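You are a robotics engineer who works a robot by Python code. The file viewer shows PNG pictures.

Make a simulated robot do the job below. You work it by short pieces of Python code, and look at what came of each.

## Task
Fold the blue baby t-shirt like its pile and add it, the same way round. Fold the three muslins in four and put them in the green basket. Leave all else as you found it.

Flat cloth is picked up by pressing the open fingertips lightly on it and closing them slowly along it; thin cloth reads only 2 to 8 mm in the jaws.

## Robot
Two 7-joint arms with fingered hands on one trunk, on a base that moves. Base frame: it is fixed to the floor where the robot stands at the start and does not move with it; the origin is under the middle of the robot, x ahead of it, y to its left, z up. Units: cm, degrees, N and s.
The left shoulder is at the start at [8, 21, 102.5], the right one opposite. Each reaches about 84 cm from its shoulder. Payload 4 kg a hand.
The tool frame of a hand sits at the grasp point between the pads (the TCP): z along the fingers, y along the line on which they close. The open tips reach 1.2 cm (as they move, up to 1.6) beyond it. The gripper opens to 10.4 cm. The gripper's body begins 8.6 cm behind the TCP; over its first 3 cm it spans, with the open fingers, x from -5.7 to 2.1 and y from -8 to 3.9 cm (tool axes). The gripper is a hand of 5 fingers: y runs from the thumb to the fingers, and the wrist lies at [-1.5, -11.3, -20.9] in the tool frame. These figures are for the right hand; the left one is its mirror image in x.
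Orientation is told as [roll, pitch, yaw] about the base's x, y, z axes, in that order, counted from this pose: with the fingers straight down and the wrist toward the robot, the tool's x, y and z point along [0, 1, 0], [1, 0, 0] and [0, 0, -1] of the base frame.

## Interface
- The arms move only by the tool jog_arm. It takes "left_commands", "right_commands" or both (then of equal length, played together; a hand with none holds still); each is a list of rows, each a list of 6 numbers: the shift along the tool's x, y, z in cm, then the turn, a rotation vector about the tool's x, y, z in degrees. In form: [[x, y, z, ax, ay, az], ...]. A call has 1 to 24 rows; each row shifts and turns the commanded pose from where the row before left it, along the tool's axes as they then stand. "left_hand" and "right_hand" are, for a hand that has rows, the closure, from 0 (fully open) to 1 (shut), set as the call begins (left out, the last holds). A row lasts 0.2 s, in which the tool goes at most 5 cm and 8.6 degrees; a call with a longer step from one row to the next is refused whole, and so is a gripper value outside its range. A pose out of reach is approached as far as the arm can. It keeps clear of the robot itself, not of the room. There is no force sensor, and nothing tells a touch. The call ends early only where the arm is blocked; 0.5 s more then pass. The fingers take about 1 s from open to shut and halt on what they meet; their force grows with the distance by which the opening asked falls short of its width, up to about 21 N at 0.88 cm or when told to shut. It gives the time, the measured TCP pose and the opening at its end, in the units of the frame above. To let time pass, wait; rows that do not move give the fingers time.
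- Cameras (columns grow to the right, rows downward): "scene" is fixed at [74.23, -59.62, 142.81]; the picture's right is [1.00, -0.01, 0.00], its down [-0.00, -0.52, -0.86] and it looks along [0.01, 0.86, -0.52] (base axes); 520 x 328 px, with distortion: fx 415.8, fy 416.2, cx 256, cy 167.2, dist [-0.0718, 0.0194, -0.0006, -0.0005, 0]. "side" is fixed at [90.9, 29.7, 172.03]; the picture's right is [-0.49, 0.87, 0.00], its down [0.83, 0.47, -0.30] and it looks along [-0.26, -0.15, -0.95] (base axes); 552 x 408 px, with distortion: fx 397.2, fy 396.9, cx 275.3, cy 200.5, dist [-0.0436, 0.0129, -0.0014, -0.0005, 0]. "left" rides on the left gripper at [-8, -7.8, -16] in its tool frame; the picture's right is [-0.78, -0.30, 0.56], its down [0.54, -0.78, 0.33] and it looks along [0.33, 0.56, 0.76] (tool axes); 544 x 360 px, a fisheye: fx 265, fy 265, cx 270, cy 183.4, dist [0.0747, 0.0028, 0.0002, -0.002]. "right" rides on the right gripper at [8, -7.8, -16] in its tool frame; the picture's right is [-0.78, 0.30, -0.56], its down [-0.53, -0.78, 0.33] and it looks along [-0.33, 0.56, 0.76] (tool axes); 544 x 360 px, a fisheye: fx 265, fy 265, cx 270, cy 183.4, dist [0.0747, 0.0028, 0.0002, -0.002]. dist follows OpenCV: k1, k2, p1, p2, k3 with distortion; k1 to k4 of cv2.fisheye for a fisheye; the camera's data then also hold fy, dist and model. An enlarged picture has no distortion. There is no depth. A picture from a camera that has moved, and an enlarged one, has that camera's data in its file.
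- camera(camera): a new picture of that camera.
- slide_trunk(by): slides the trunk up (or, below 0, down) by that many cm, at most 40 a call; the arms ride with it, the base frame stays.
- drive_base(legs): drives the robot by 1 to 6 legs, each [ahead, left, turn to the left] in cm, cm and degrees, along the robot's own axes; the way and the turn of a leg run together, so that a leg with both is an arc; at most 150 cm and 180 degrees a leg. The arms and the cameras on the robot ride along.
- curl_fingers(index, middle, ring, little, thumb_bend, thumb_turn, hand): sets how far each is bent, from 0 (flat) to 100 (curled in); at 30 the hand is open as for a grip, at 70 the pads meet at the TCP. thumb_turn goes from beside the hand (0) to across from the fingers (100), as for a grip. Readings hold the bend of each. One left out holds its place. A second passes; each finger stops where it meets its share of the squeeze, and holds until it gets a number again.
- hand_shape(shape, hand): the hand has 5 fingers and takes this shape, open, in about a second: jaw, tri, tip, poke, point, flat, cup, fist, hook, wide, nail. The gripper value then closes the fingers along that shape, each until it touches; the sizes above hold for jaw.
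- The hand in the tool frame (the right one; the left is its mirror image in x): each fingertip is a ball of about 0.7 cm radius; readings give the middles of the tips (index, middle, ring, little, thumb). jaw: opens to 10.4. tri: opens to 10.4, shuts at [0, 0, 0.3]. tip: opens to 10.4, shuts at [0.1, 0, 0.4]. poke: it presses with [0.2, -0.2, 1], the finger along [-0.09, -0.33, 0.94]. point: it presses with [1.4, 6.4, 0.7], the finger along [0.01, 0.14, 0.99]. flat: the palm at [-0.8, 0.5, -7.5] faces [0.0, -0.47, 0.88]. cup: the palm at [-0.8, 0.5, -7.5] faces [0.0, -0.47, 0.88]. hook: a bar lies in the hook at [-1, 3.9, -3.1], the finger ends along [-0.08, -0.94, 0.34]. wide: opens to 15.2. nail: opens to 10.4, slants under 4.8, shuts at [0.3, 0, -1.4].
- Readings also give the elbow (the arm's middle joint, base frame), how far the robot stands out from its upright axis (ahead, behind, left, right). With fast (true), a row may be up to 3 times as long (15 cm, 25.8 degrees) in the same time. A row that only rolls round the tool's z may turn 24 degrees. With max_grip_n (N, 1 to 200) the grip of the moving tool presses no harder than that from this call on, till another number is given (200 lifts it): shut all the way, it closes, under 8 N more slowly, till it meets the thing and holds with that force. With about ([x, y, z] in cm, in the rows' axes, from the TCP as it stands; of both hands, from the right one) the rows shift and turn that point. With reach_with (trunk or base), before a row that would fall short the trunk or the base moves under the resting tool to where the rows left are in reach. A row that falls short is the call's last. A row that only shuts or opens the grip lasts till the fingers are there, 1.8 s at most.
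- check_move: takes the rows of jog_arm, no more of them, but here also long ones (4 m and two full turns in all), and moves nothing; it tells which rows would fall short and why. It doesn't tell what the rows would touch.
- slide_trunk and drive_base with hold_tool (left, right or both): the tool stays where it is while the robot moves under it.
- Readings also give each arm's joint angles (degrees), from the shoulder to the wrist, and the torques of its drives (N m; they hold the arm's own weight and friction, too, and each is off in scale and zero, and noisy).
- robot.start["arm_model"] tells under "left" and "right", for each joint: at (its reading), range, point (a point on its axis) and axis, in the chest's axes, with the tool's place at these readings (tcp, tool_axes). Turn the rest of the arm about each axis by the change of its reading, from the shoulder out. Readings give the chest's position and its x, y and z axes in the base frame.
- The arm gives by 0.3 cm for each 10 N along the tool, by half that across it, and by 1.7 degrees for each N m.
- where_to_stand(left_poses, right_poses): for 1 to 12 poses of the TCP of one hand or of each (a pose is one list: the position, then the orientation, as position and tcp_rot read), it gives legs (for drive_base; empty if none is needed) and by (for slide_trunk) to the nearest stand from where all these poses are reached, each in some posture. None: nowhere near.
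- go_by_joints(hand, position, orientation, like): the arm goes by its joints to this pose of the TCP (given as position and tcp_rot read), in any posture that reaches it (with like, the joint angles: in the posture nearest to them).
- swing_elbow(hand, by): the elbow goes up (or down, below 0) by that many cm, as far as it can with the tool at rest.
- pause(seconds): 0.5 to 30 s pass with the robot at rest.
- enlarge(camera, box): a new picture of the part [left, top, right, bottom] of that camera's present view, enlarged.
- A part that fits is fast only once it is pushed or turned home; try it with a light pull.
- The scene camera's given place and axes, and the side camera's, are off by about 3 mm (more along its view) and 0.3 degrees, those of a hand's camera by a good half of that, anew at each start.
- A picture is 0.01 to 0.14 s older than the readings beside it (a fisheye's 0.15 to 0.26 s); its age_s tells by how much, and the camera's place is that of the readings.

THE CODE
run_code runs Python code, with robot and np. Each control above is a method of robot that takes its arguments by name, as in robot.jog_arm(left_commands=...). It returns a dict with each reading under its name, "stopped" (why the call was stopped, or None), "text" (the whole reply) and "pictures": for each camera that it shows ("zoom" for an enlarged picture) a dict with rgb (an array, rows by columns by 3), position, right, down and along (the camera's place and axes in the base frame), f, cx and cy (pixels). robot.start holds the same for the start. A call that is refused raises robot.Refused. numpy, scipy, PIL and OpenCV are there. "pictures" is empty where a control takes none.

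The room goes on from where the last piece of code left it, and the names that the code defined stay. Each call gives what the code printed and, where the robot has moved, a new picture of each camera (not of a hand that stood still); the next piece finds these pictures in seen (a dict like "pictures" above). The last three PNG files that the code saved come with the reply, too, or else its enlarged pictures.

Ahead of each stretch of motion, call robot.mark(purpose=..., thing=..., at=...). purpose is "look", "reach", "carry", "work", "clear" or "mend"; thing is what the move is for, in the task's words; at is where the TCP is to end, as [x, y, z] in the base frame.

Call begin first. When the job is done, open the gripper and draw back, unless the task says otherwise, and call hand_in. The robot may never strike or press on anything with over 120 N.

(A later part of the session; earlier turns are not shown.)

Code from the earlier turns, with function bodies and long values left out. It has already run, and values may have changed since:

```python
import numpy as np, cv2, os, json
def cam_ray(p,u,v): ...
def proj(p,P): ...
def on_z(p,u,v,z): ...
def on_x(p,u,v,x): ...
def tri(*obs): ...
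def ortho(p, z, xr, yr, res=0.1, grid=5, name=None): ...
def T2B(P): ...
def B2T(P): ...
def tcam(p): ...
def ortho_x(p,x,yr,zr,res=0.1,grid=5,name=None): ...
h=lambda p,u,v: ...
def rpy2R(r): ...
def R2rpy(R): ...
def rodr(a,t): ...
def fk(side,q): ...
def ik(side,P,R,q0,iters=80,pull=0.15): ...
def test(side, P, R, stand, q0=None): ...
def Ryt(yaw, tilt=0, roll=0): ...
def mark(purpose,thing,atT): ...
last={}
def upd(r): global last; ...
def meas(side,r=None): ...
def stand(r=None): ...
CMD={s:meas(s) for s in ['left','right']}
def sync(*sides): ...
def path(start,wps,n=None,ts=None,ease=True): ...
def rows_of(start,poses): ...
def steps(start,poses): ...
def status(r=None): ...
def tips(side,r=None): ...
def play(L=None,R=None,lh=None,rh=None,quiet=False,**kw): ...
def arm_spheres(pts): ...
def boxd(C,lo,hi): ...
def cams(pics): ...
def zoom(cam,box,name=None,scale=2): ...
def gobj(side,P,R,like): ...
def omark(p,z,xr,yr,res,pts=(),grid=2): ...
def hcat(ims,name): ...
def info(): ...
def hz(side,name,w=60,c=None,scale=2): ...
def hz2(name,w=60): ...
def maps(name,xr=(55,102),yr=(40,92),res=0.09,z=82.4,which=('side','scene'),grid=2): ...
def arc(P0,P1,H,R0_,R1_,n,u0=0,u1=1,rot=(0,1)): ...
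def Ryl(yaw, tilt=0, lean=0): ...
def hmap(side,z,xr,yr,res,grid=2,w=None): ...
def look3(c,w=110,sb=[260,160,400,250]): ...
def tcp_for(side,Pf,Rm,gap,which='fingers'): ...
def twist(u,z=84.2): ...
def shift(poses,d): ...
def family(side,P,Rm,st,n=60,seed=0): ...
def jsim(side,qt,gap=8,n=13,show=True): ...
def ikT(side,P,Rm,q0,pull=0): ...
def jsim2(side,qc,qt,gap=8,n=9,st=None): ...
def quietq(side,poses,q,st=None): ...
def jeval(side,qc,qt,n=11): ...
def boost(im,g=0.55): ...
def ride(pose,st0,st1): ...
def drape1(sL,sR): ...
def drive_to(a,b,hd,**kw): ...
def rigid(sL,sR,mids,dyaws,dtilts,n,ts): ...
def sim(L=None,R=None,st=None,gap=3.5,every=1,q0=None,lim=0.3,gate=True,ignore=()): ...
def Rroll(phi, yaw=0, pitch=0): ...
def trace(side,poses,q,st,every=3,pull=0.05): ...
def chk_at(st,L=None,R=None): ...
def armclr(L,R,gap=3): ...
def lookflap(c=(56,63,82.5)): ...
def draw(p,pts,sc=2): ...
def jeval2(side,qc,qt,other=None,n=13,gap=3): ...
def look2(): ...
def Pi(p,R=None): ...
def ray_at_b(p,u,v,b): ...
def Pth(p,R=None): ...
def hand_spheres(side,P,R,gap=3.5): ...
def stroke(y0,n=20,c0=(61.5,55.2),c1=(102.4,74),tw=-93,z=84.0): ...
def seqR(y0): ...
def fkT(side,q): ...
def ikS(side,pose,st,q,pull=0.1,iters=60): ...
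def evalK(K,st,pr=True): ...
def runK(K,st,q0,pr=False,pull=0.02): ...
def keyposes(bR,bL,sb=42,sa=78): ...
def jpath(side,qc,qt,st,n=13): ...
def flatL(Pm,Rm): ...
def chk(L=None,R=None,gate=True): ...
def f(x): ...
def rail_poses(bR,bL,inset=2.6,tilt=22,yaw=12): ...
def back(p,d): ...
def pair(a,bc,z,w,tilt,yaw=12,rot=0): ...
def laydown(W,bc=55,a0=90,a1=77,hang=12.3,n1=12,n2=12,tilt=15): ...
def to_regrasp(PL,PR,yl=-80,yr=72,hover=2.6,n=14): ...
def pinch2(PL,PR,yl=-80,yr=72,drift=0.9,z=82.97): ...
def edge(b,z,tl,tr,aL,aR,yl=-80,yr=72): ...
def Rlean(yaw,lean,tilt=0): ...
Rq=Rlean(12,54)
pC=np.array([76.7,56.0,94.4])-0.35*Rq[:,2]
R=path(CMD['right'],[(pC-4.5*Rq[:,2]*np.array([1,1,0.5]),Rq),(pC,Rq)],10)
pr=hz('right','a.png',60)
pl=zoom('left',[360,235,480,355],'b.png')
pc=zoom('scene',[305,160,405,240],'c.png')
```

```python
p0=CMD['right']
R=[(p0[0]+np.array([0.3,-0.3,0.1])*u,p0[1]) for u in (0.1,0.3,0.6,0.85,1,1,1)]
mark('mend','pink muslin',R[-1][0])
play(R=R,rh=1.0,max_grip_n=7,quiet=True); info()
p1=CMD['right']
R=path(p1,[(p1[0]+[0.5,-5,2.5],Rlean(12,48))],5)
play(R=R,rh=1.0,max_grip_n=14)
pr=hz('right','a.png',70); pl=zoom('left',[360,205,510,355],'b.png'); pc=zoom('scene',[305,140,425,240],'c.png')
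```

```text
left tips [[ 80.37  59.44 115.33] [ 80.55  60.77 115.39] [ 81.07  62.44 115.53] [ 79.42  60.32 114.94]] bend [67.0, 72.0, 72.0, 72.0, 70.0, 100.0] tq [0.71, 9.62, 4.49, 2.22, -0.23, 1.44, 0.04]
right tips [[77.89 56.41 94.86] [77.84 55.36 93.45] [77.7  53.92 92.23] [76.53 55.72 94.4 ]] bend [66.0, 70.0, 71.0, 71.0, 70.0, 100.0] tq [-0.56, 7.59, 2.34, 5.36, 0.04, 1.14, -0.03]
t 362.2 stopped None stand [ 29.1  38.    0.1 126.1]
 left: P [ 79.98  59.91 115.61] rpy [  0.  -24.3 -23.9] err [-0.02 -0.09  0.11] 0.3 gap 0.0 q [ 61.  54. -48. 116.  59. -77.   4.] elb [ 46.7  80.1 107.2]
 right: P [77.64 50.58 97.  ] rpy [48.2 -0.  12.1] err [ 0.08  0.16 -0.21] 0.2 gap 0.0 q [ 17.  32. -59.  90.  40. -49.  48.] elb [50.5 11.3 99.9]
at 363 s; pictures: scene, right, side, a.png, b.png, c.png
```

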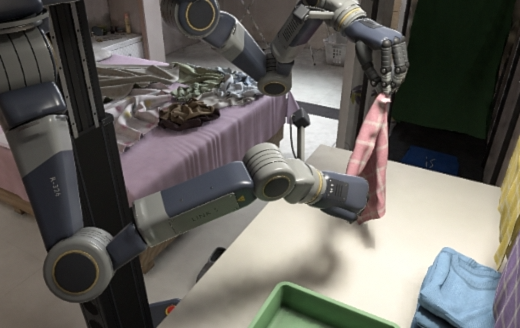

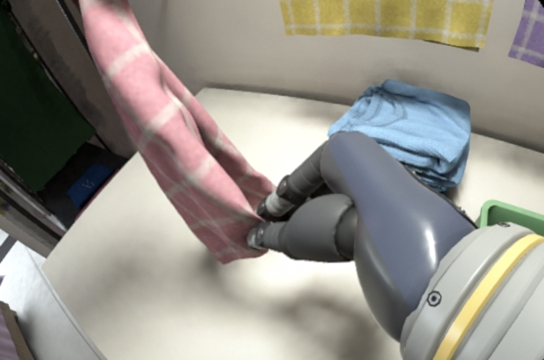

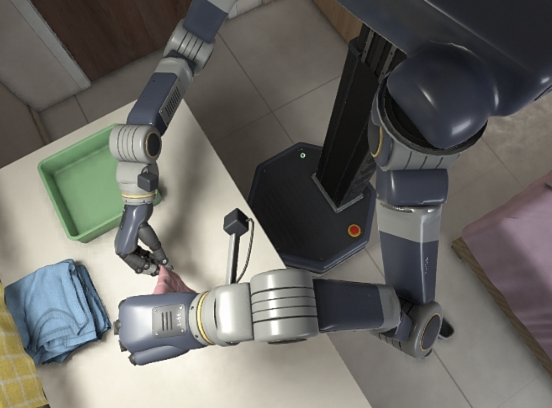

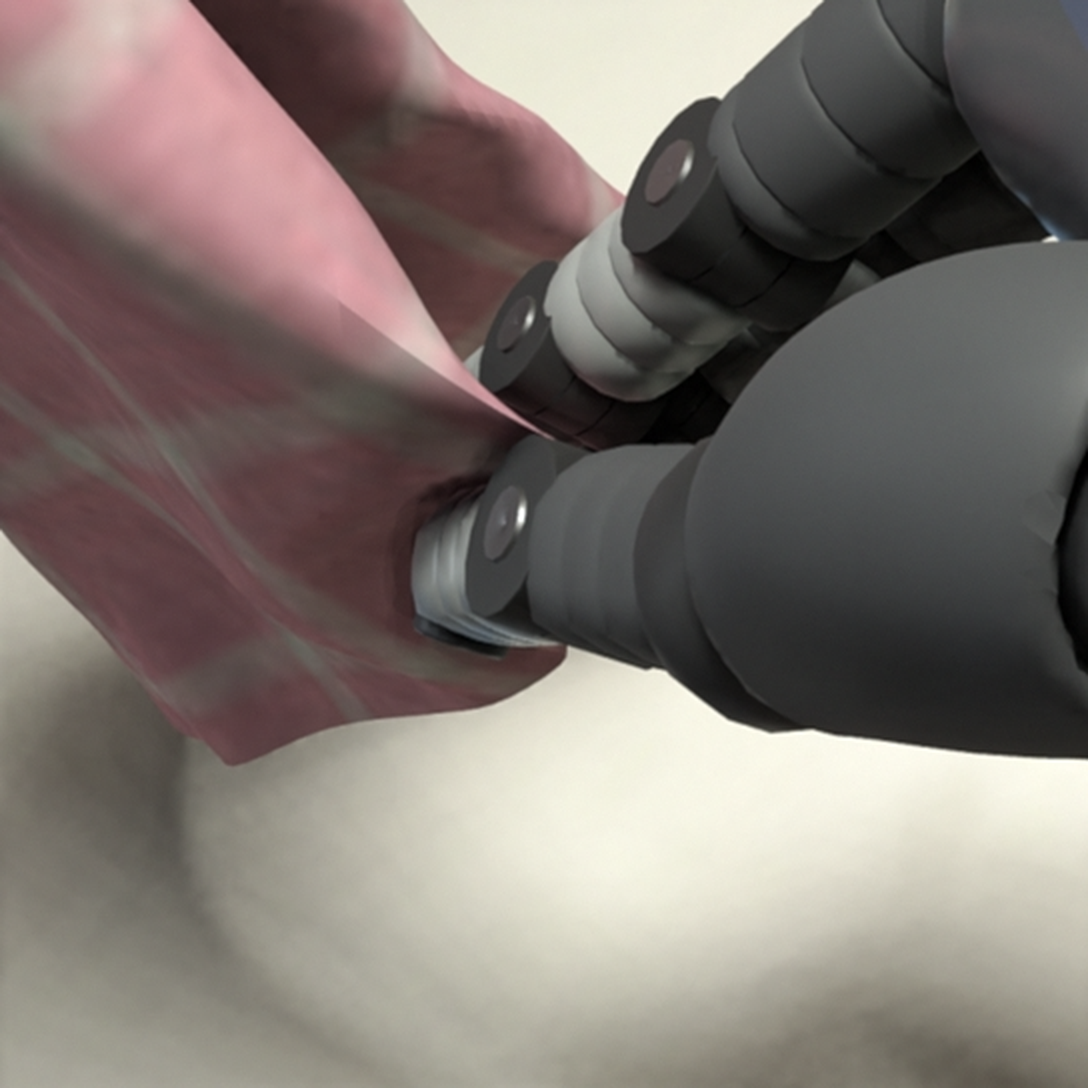

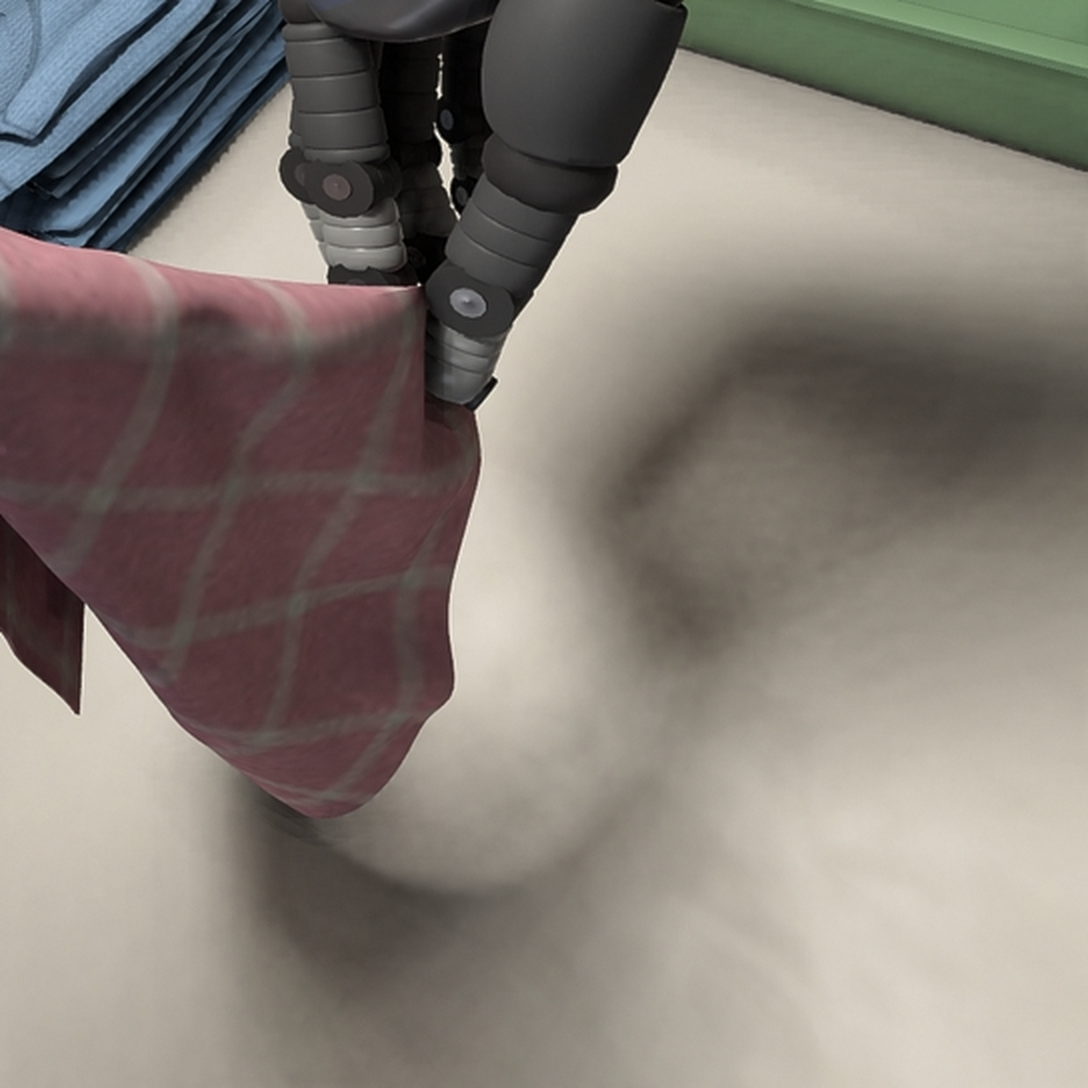

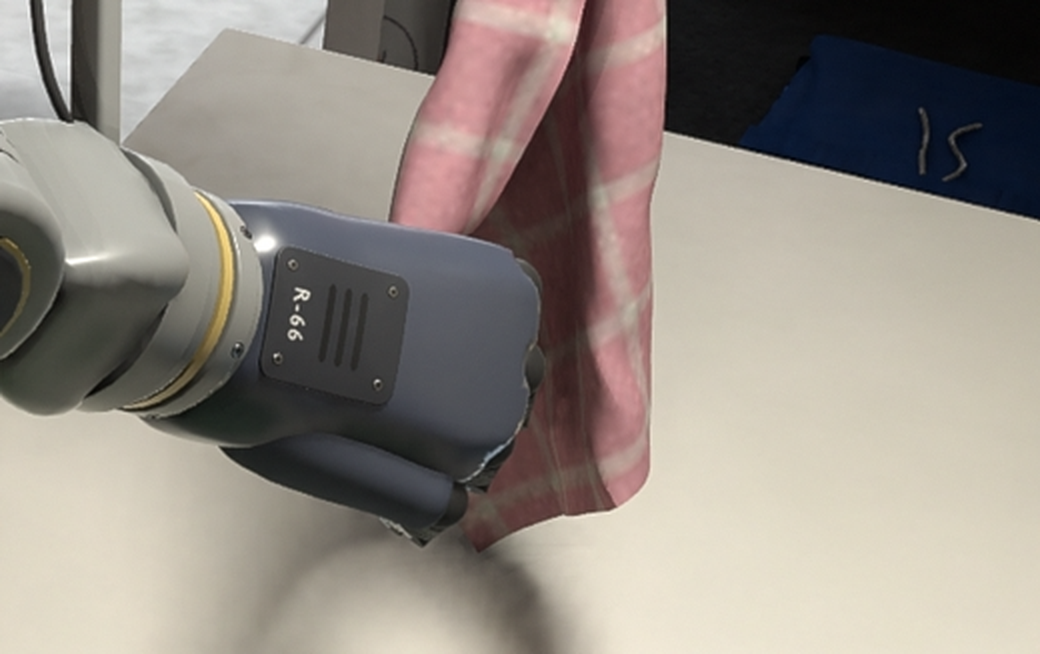

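```python
l0,r0=CMD['left'],CMD['right']
eL=(np.array([86,62,110.]),Ryt(-14,18)); eR=(np.array([86,41.2,108.5]),Ryt(14,18))
n=14; Li=path(l0,[((82.5,61.5,113.5),Ryt(-20,22)),eL],n); Ri=path(r0,[((81,44.8,102.5),Rlean(13,26,8)),eR],n)
print(np.round([np.linalg.norm(a[0]-b[0]) for a,b in zip(Li,Ri)],1),steps(r0,Ri),armclr(Li,Ri,0))
sim(Li,Ri,gap=0); chk(Li,Ri)
mark('mend','pink muslin',eR[0])
play(Li,Ri)
pr=zoom('right',[0,20,340,360],'a.png'); pl=zoom('left',[204,20,544,360],'b.png'); pc=zoom('scene',[340,100,500,290],'c.png')
```

```text
[20.6 20.4 20.2 20.1 20.1 20.  20.  20.  20.1 20.3 20.5 20.6 20.8 20.9] (np.float64(1.54), np.float64(4.66)) [15.8, 15.5, 14.8, 13.9, 13.0, 11.9, 10.8, 9.8, 8.8, 8.0, 7.2, 6.5, 6.0, 5.5]
{'arms': (5.5, 13)} {'left': array([ 58.,  58., -60., 104.,  48., -69.,  13.]), 'right': array([ 13.,  64., -66.,  95.,  19., -79.,  52.])}
every row is in reach
t 366.6 stopped None stand [ 29.2  37.9   0.1 126.1]
 left: P [ 85.91  62.08 110.1 ] rpy [  0.  -18.2 -14. ] err [-0.09  0.08  0.1 ] 0.2 gap 0.0 q [ 54.  54. -54. 104.  46. -73.   9.] elb [ 49.   79.  107.4]
 right: P [ 86.13  41.27 108.43] rpy [ -0.1 -18.2  14. ] err [ 0.13  0.07 -0.07] 0.2 gap 0.0 q [ 11.  61. -63.  95.  17. -80.  49.] elb [ 61.8   9.6 110.8]
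at 368 s; pictures: scene, right, left, side, a.png, b.png, c.png
```

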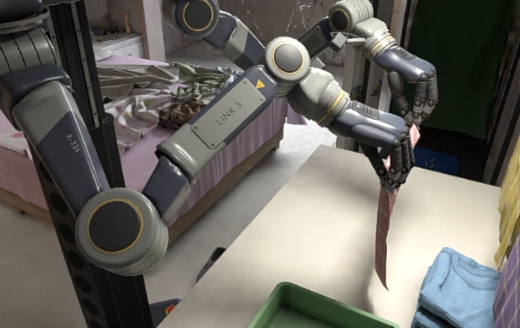

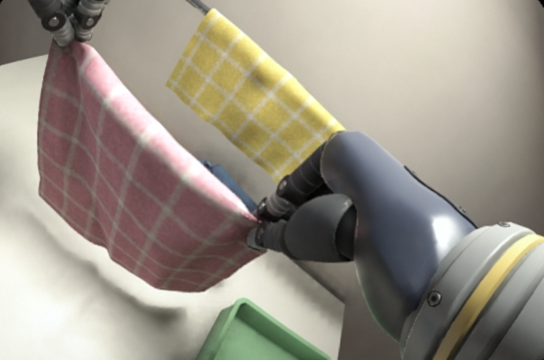

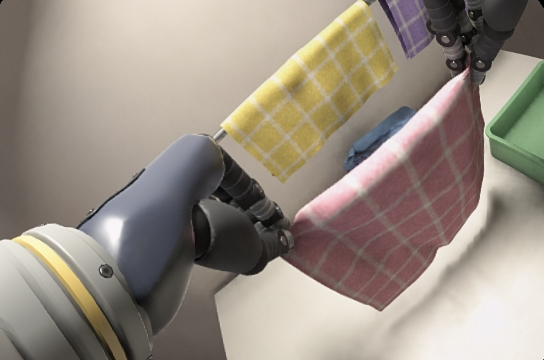

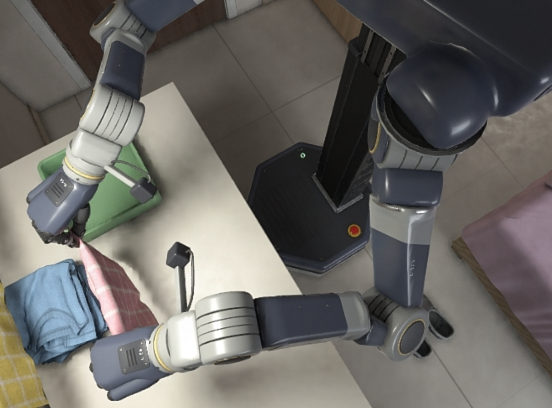

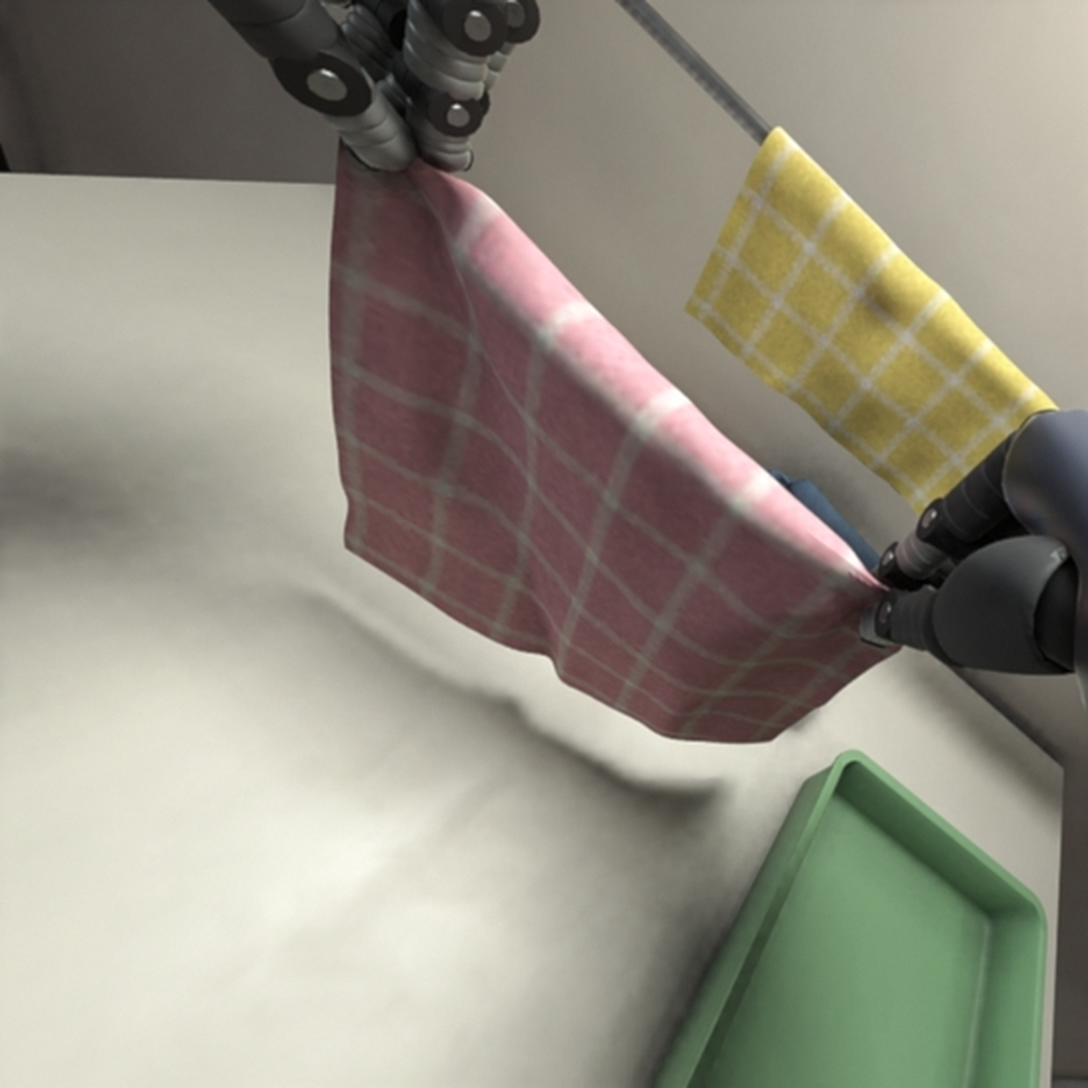

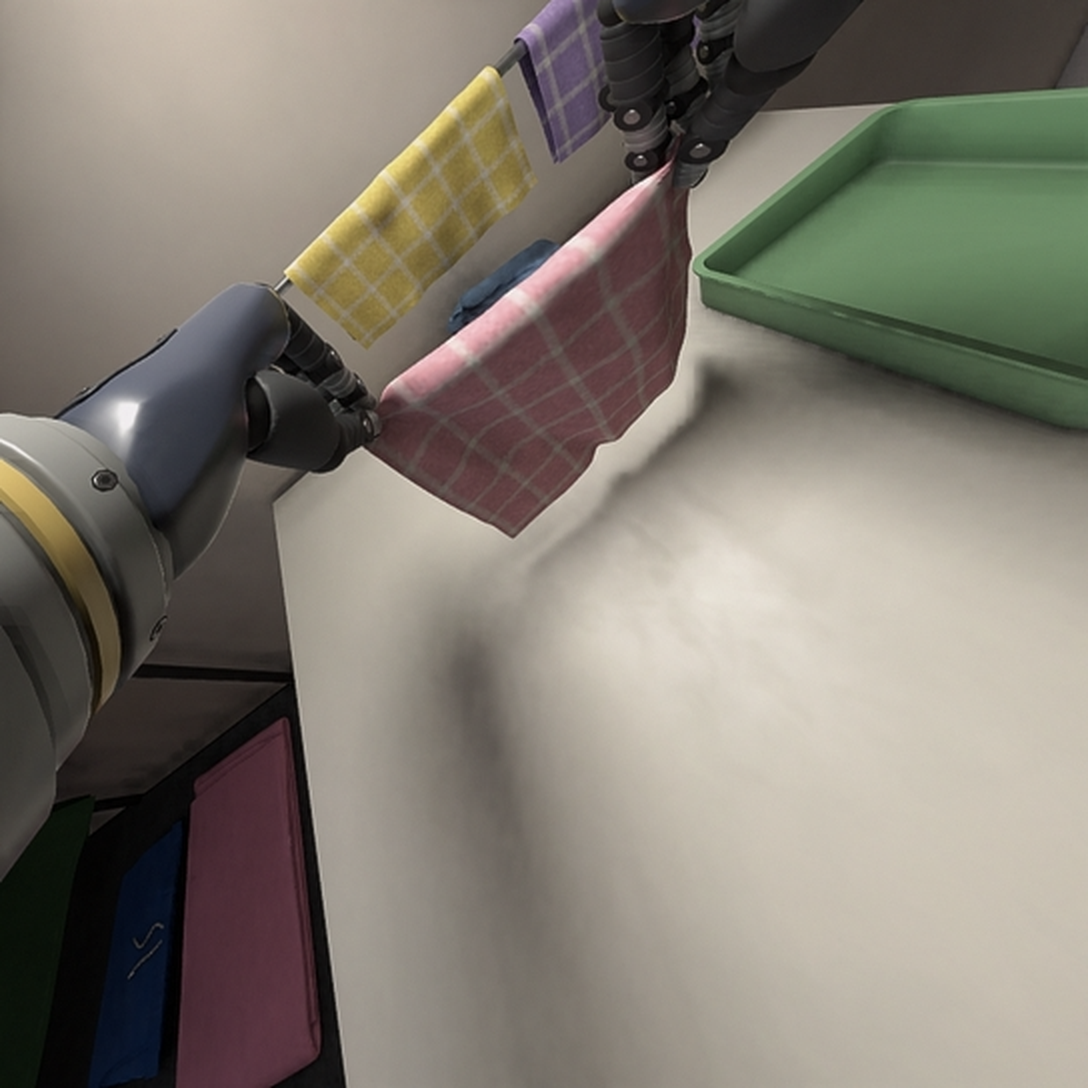

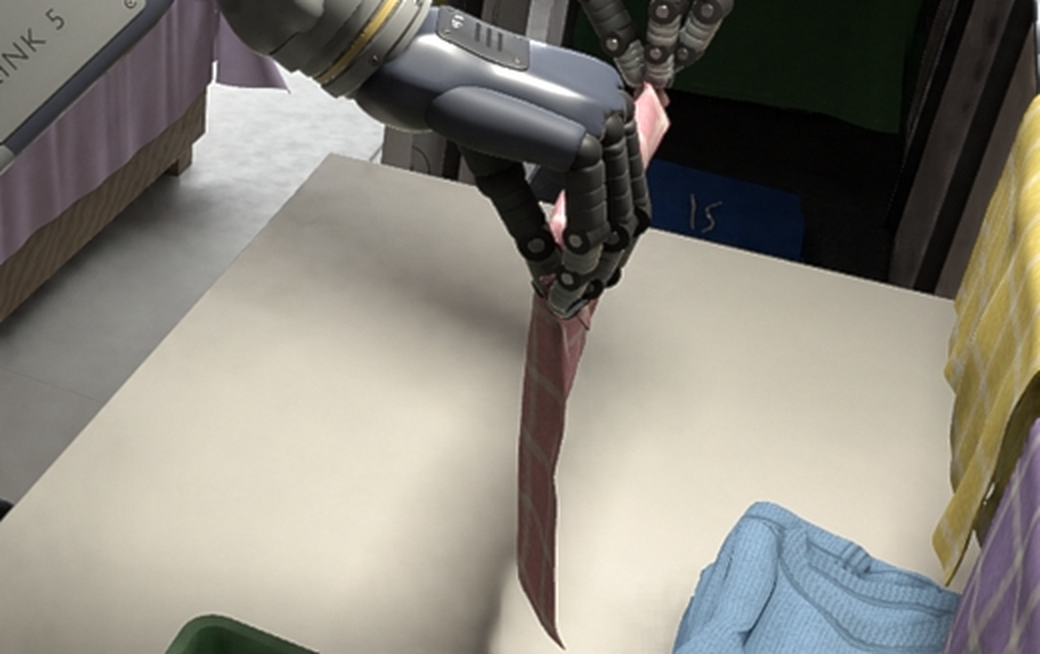

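```python
print('D',tri(h(pr,346,545),h(pl,513,538)),'C',tri(h(pr,773,741),h(pc,564,651)),'mid',tri(h(pr,553,657),h(pl,594,447)),'near C',tri(h(pr,668,740),h(pl,672,384)))
print(meas('left')[0].round(1),meas('right')[0].round(1))
zoom('scene',[385,150,445,210],'a.png'); hz('left','b.png',45); hz('right','c.png',45)
```

```text
D (array([84.9, 62.2, 87.7]), [0.02, 0.02]) C (array([90.2, 37.6, 89. ]), [0.03, 0.03]) mid (array([87.4, 51.3, 86.3]), [0.01, 0.01]) near C (array([87.3, 42.9, 87. ]), [0.0, 0.0])
[ 85.9  62.1 110.1] [ 86.1  41.3 108.4]
at 368 s; pictures: a.png, b.png, c.png
```

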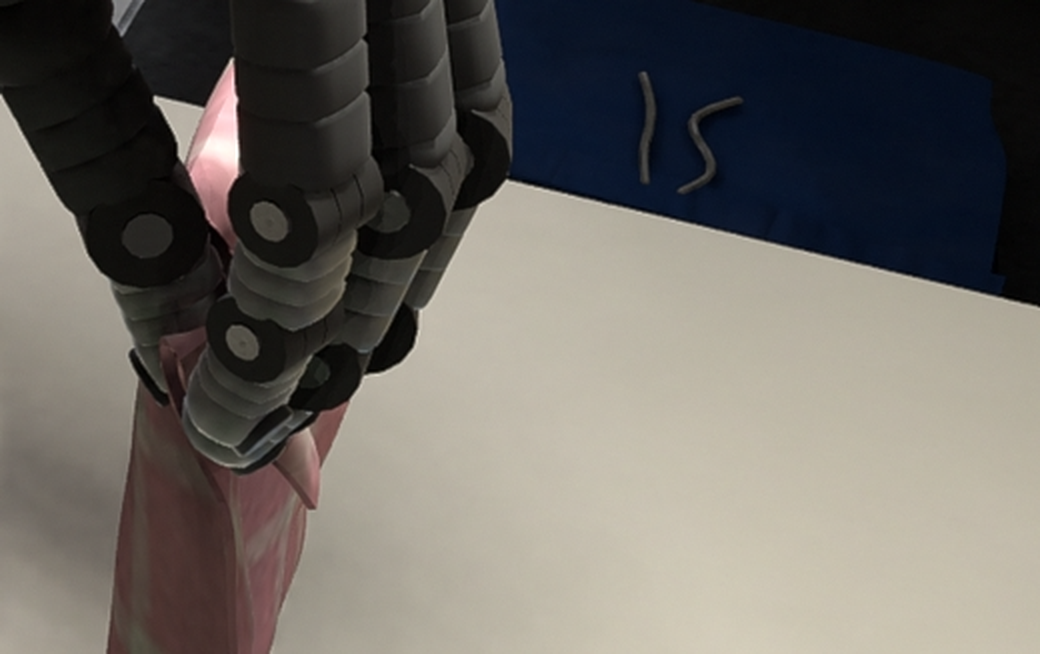

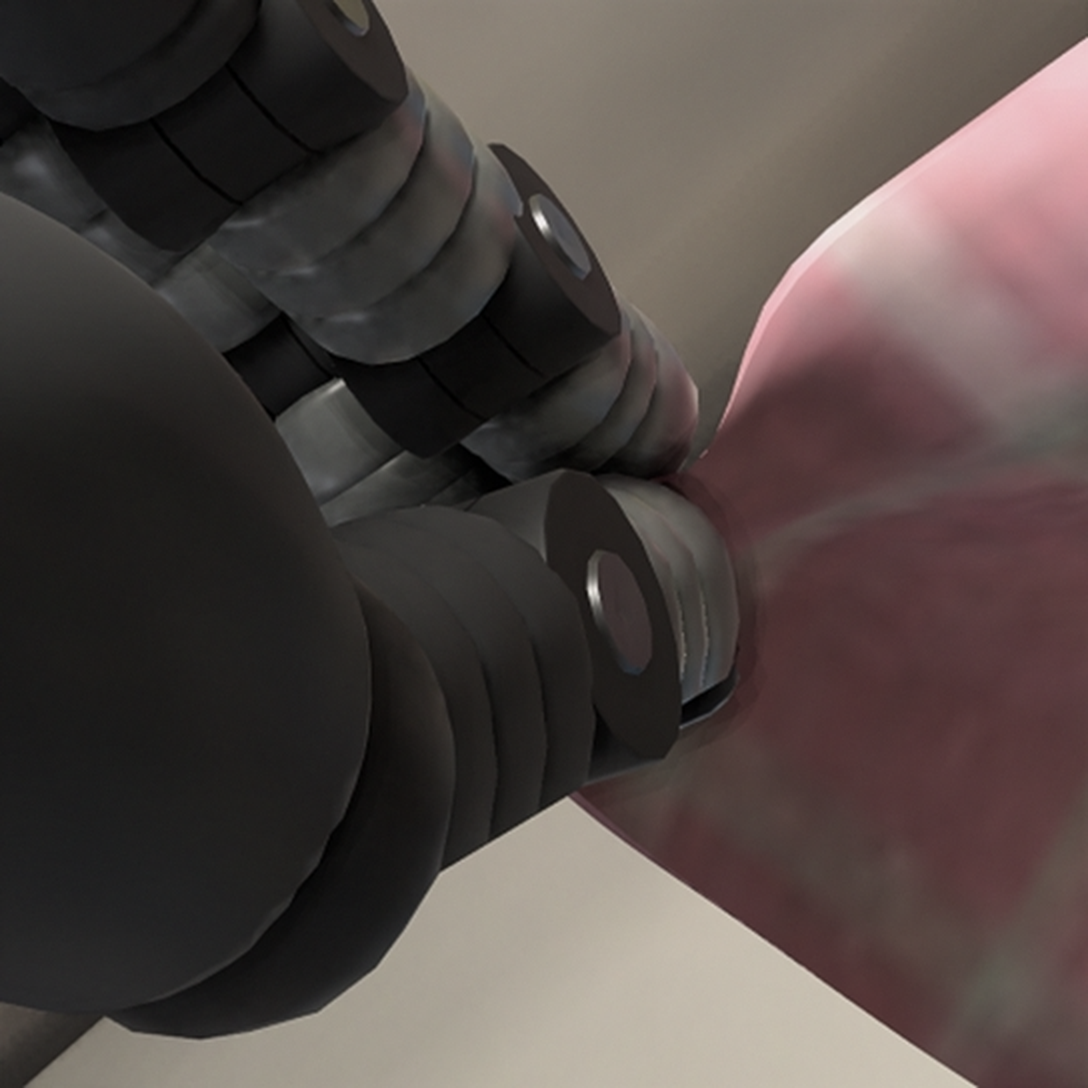

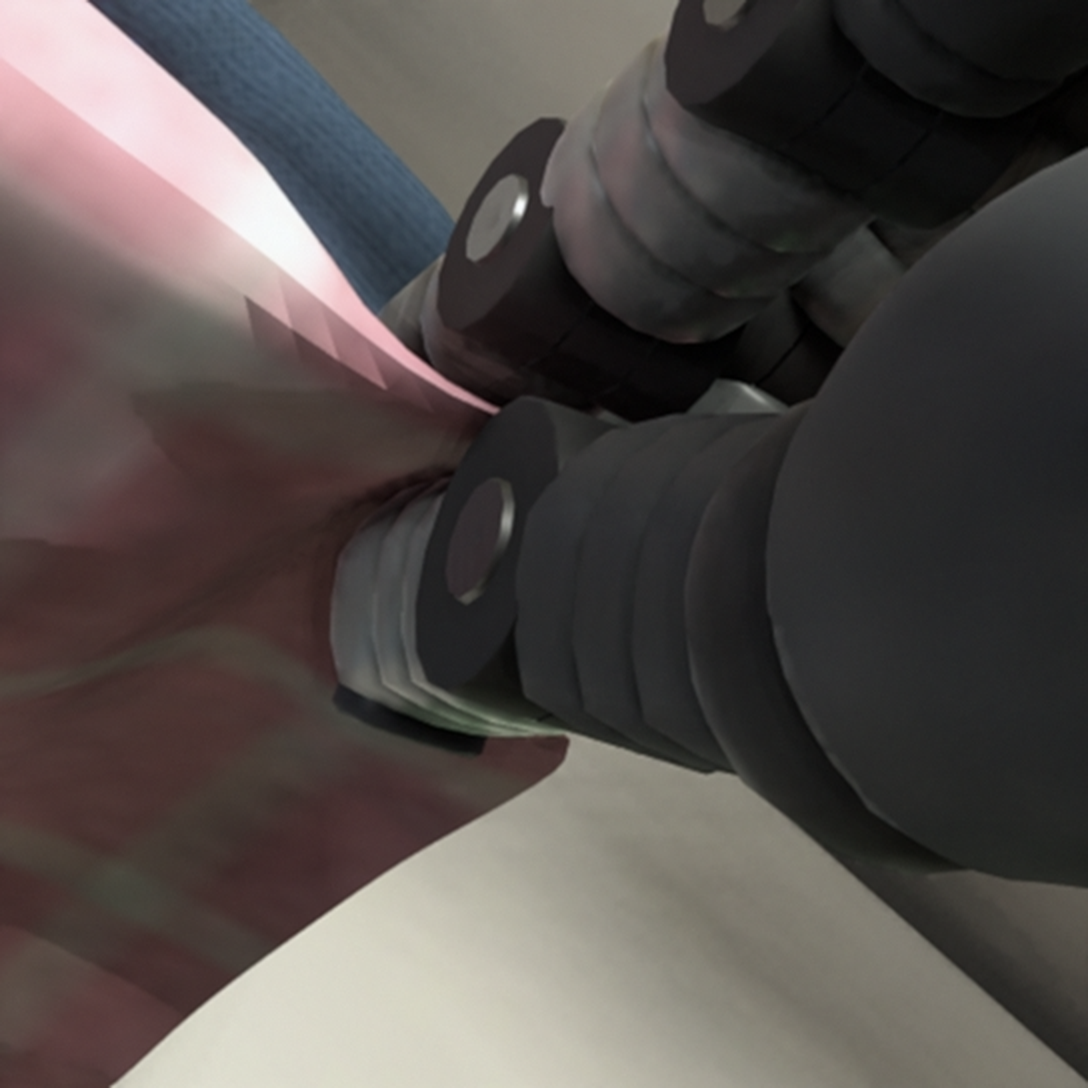

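```python
bL,bR=62.2,41.0
def two(aL,zL,aR,zR,t): return (np.array([aL,bL,zL],float),Ryt(-14,t)),(np.array([aR,bR,zR],float),Ryt(14,t))
w1=[two(89.3,106.5,89.0,104.3,15),two(88.5,104.6,88.2,102.4,14),two(86,102.8,86,100.6,13),two(81,98.3,81,96.1,10),two(75.8,93.2,75.8,91.0,6)]
w2=[two(77.0,91.9,76.8,89.8,4),two(80.5,89.8,79.6,88.0,2),two(83.6,86.6,81.7,85.6,0),two(84.6,84.4,82.4,84.2,0)]
Lj=path(CMD['left'],[x[0] for x in w1],14); Rj=path(CMD['right'],[x[1] for x in w1],14)
Lk=path(Lj[-1],[x[0] for x in w2],10); Rk=path(Rj[-1],[x[1] for x in w2],10)
print(steps(CMD['left'],Lj+Lk),np.round([np.linalg.norm(a[0]-b[0]) for a,b in zip(Lj+Lk,Rj+Rk)],1))
sim(Lj+Lk,Rj+Rk,gap=0); chk(Lj+Lk,Rj+Rk)
mark('work','pink muslin',Rk[-1][0])
play(Lj+Lk,Rj+Rk)
ps=zoom('side',[60,220,260,390],'a.png'); pr=zoom('right',[10,0,340,330],'b.png'); pc=zoom('scene',[310,190,430,310],'c.png')
```

```text
(np.float64(2.19), np.float64(1.16)) [21.  21.1 21.3 21.3 21.3 21.3 21.3 21.3 21.3 21.3 21.3 21.3 21.3 21.3 21.3 21.3 21.3 21.3 21.3 21.3 21.3 21.3 21.3 21.3]
{'left table': (4.5, 23), 'right table': (4.3, 23), 'right pile': (7.7, 23), 'right basket': (2.8, 23), 'arms': (3.7, 21)} {'left': array([ 53.,  33., -63.,  81.,  32., -59.,  -5.]), 'right': array([ 11.,  43., -73.,  75.,  14., -63.,  49.])}
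every row is in reach
t 372.7 stopped None stand [ 29.2  37.9   0.1 126.1]
 left: P [84.65 62.26 84.53] rpy [  0.   -0.1 -14.1] err [0.05 0.06 0.13] 0.1 gap 0.0 q [ 55.  35. -68.  81.  34. -58.  -2.] elb [ 44.7  73.8 101.3]
 right: P [82.52 40.99 83.95] rpy [-0.1  0.  14. ] err [ 0.12 -0.01 -0.25] 0.1 gap 0.0 q [ 11.  43. -74.  75.  14. -63.  49.] elb [ 56.4  11.1 103.7]
at 373 s; pictures: scene, right, left, side, a.png, b.png, c.png
```

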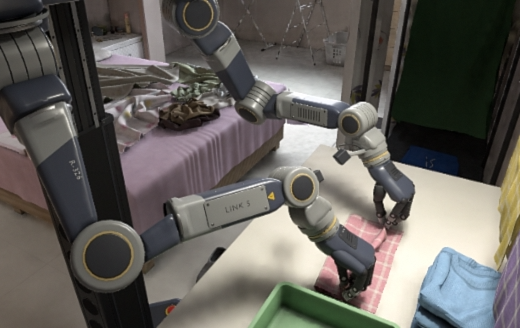

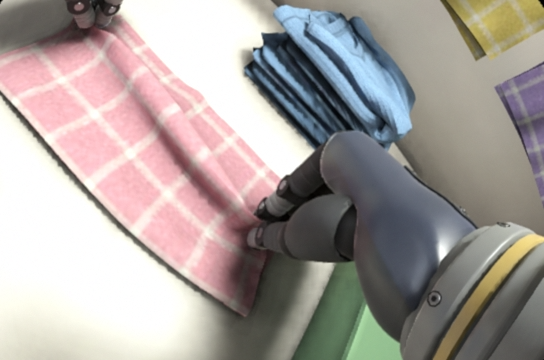

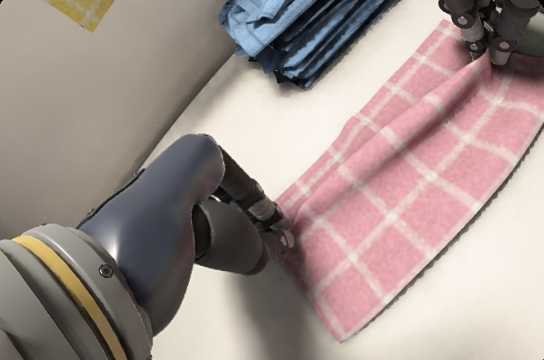

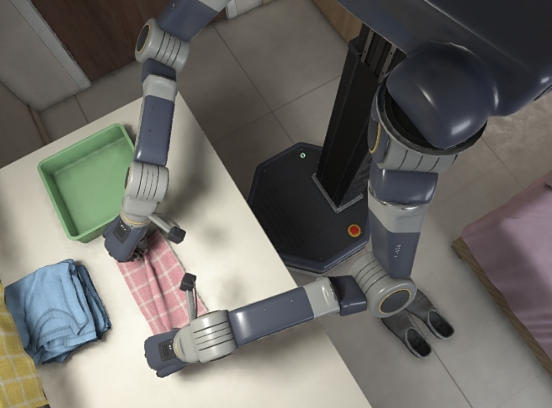

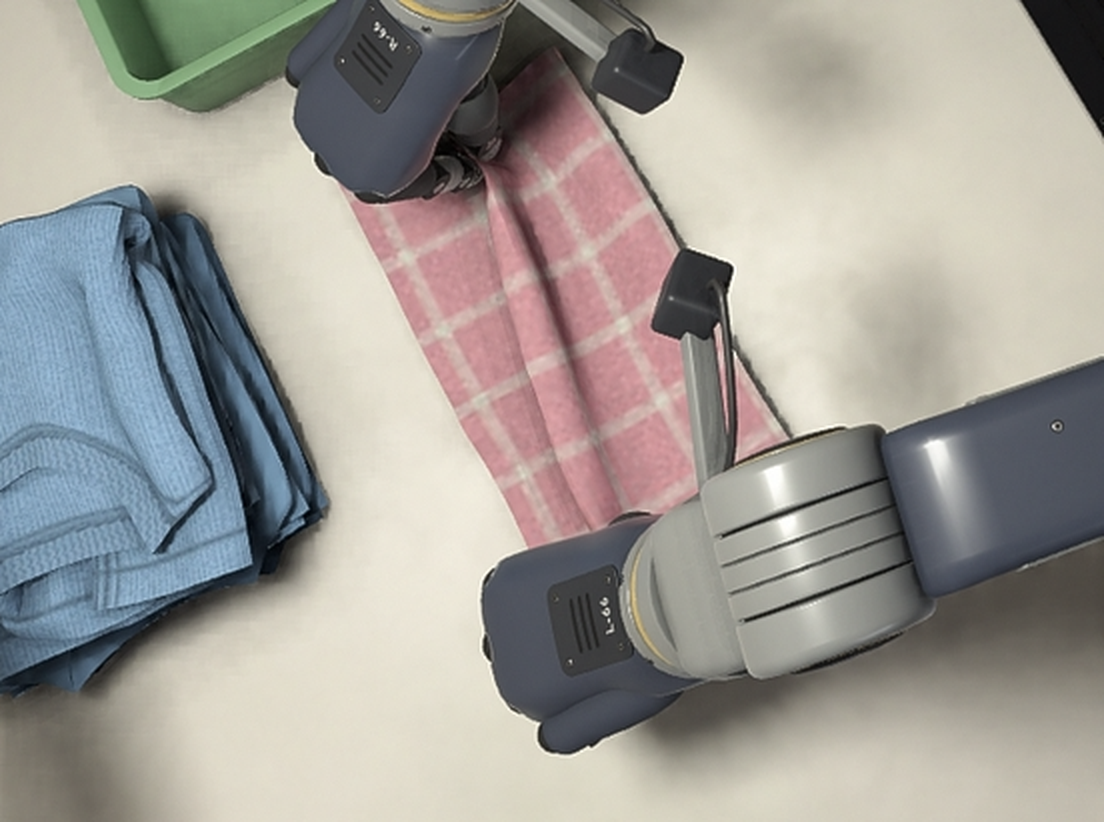

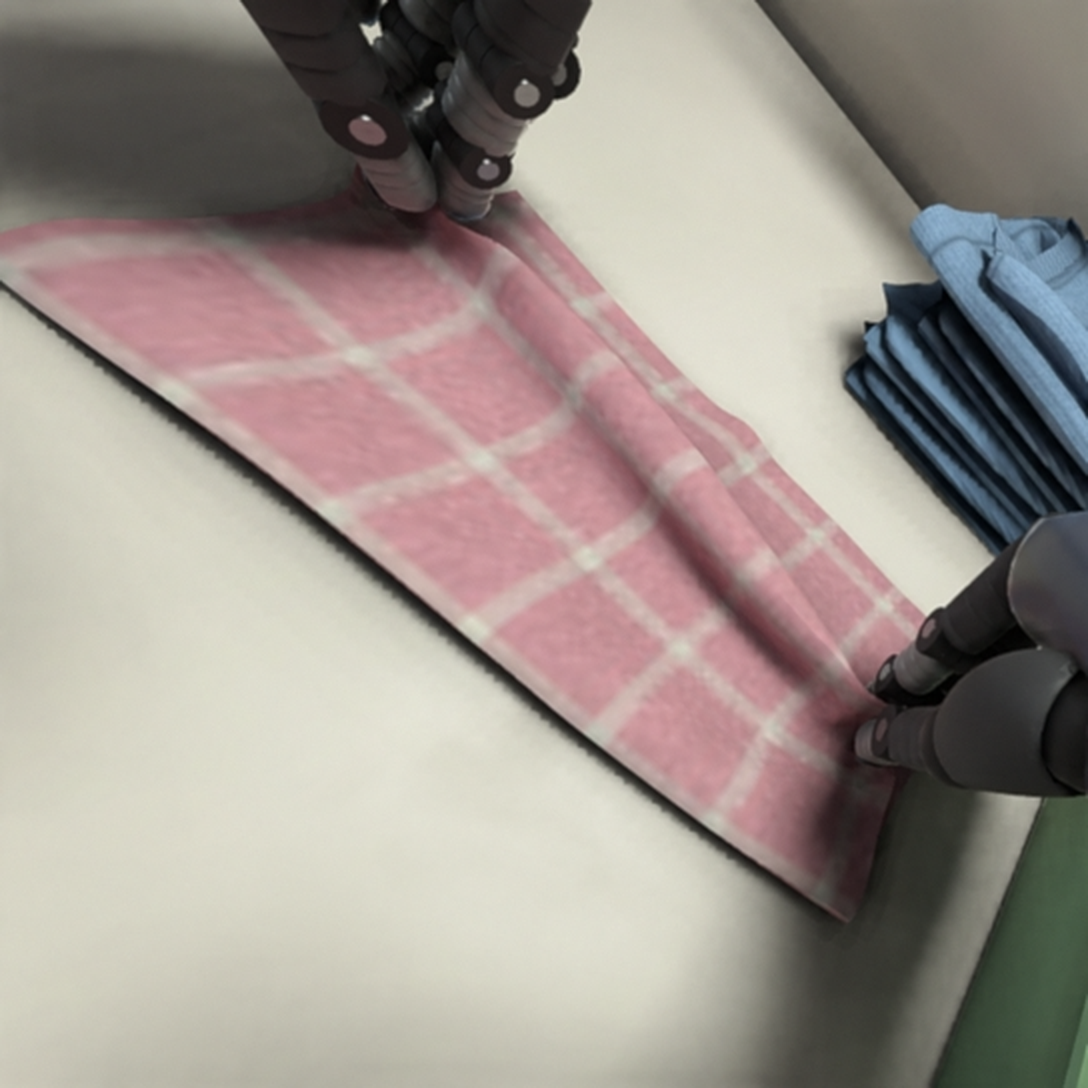

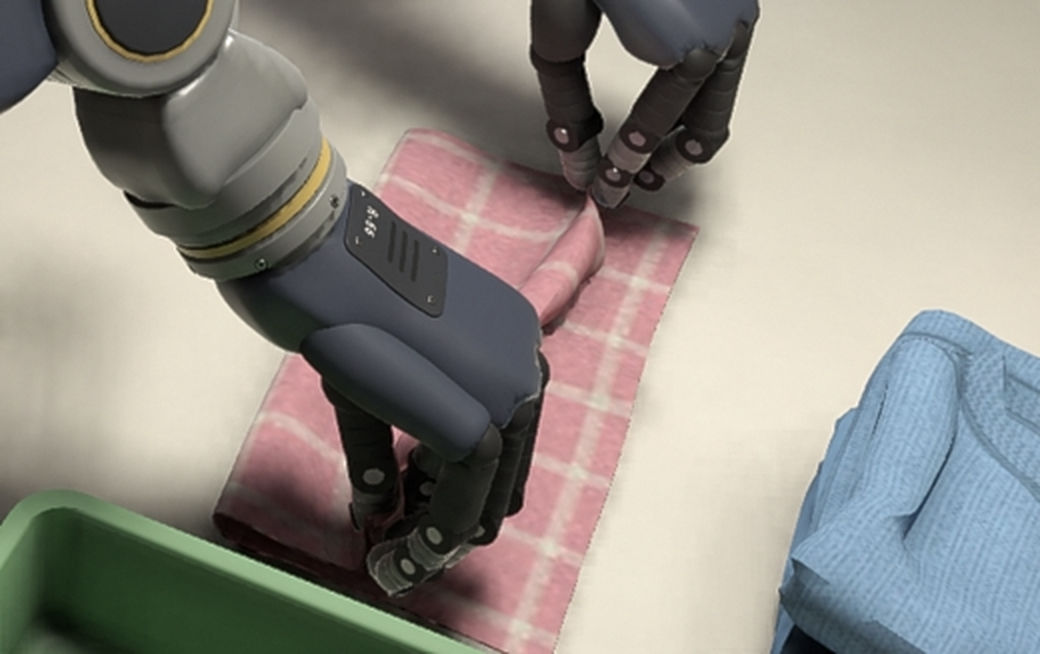

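```python
l0,r0=CMD['left'],CMD['right']
pl0=(np.array([84.9,62.2,83.3]),l0[1]); pr0=(np.array([82.6,41.0,83.3]),r0[1])
L=path(l0,[pl0],3); R=path(r0,[pr0],3)
yl,yr=l0[1][:,1],r0[1][:,1]
L2=[(pl0[0]+np.array([1.4,0,0])*u,l0[1]) for u in (0.45,0.85,1,1)]; R2=[(pr0[0]+np.array([2.1,0,0])*u,r0[1]) for u in (0.45,0.85,1,1)]
L3=path(L2[-1],[(L2[-1][0]+[0,0,1.5],l0[1]),(L2[-1][0]+[0,-1,5],Ryt(-24,2))],5); R3=path(R2[-1],[(R2[-1][0]+[0,0,1.5],r0[1]),(R2[-1][0]+[-1.5,1,5],Ryt(24,2))],5)
sim(L+L2+L3,R+R2+R3,gap=4); chk(L+L2+L3,R+R2+R3)
mark('work','pink muslin',R2[-1][0])
play(L,R,quiet=True); play(L2,R2,lh=0.72,rh=0.6,quiet=True)
mark('clear','pink muslin',R3[-1][0])
play(L3,R3)
pl=zoom('left',[215,20,544,350],'a.png'); pr=zoom('right',[10,0,340,330],'b.png'); pc=zoom('scene',[310,190,430,310],'c.png')
```

```text
{'left table': (3.4, 6), 'left pile': (5.6, 11), 'right table': (3.4, 6), 'right pile': (4.4, 5), 'right basket': (3.0, 0), 'arms': (3.6, 7)} {'left': array([ 51.,  41., -65.,  79.,  45., -60., -13.]), 'right': array([ 13.,  46., -71.,  78.,  21., -62.,  36.])}
every row is in reach
t 376.5 stopped None stand [ 29.1  38.    0.1 126.2]
 left: P [86.37 61.19 88.41] rpy [  0.   -2.1 -24.3] err [ 0.07 -0.01  0.11] 0.3 gap 2.9 q [ 52.  42. -67.  80.  46. -59. -12.] elb [ 47.3  75.8 103.4]
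 right: P [83.22 42.24 88.19] rpy [ 0.  -2.  23.8] err [ 0.02  0.24 -0.11] 0.2 gap 4.2 q [ 14.  48. -74.  78.  22. -62.  39.] elb [ 57.6   9.9 105.5]
at 377 s; pictures: scene, right, left, side, a.png, b.png, c.png
```

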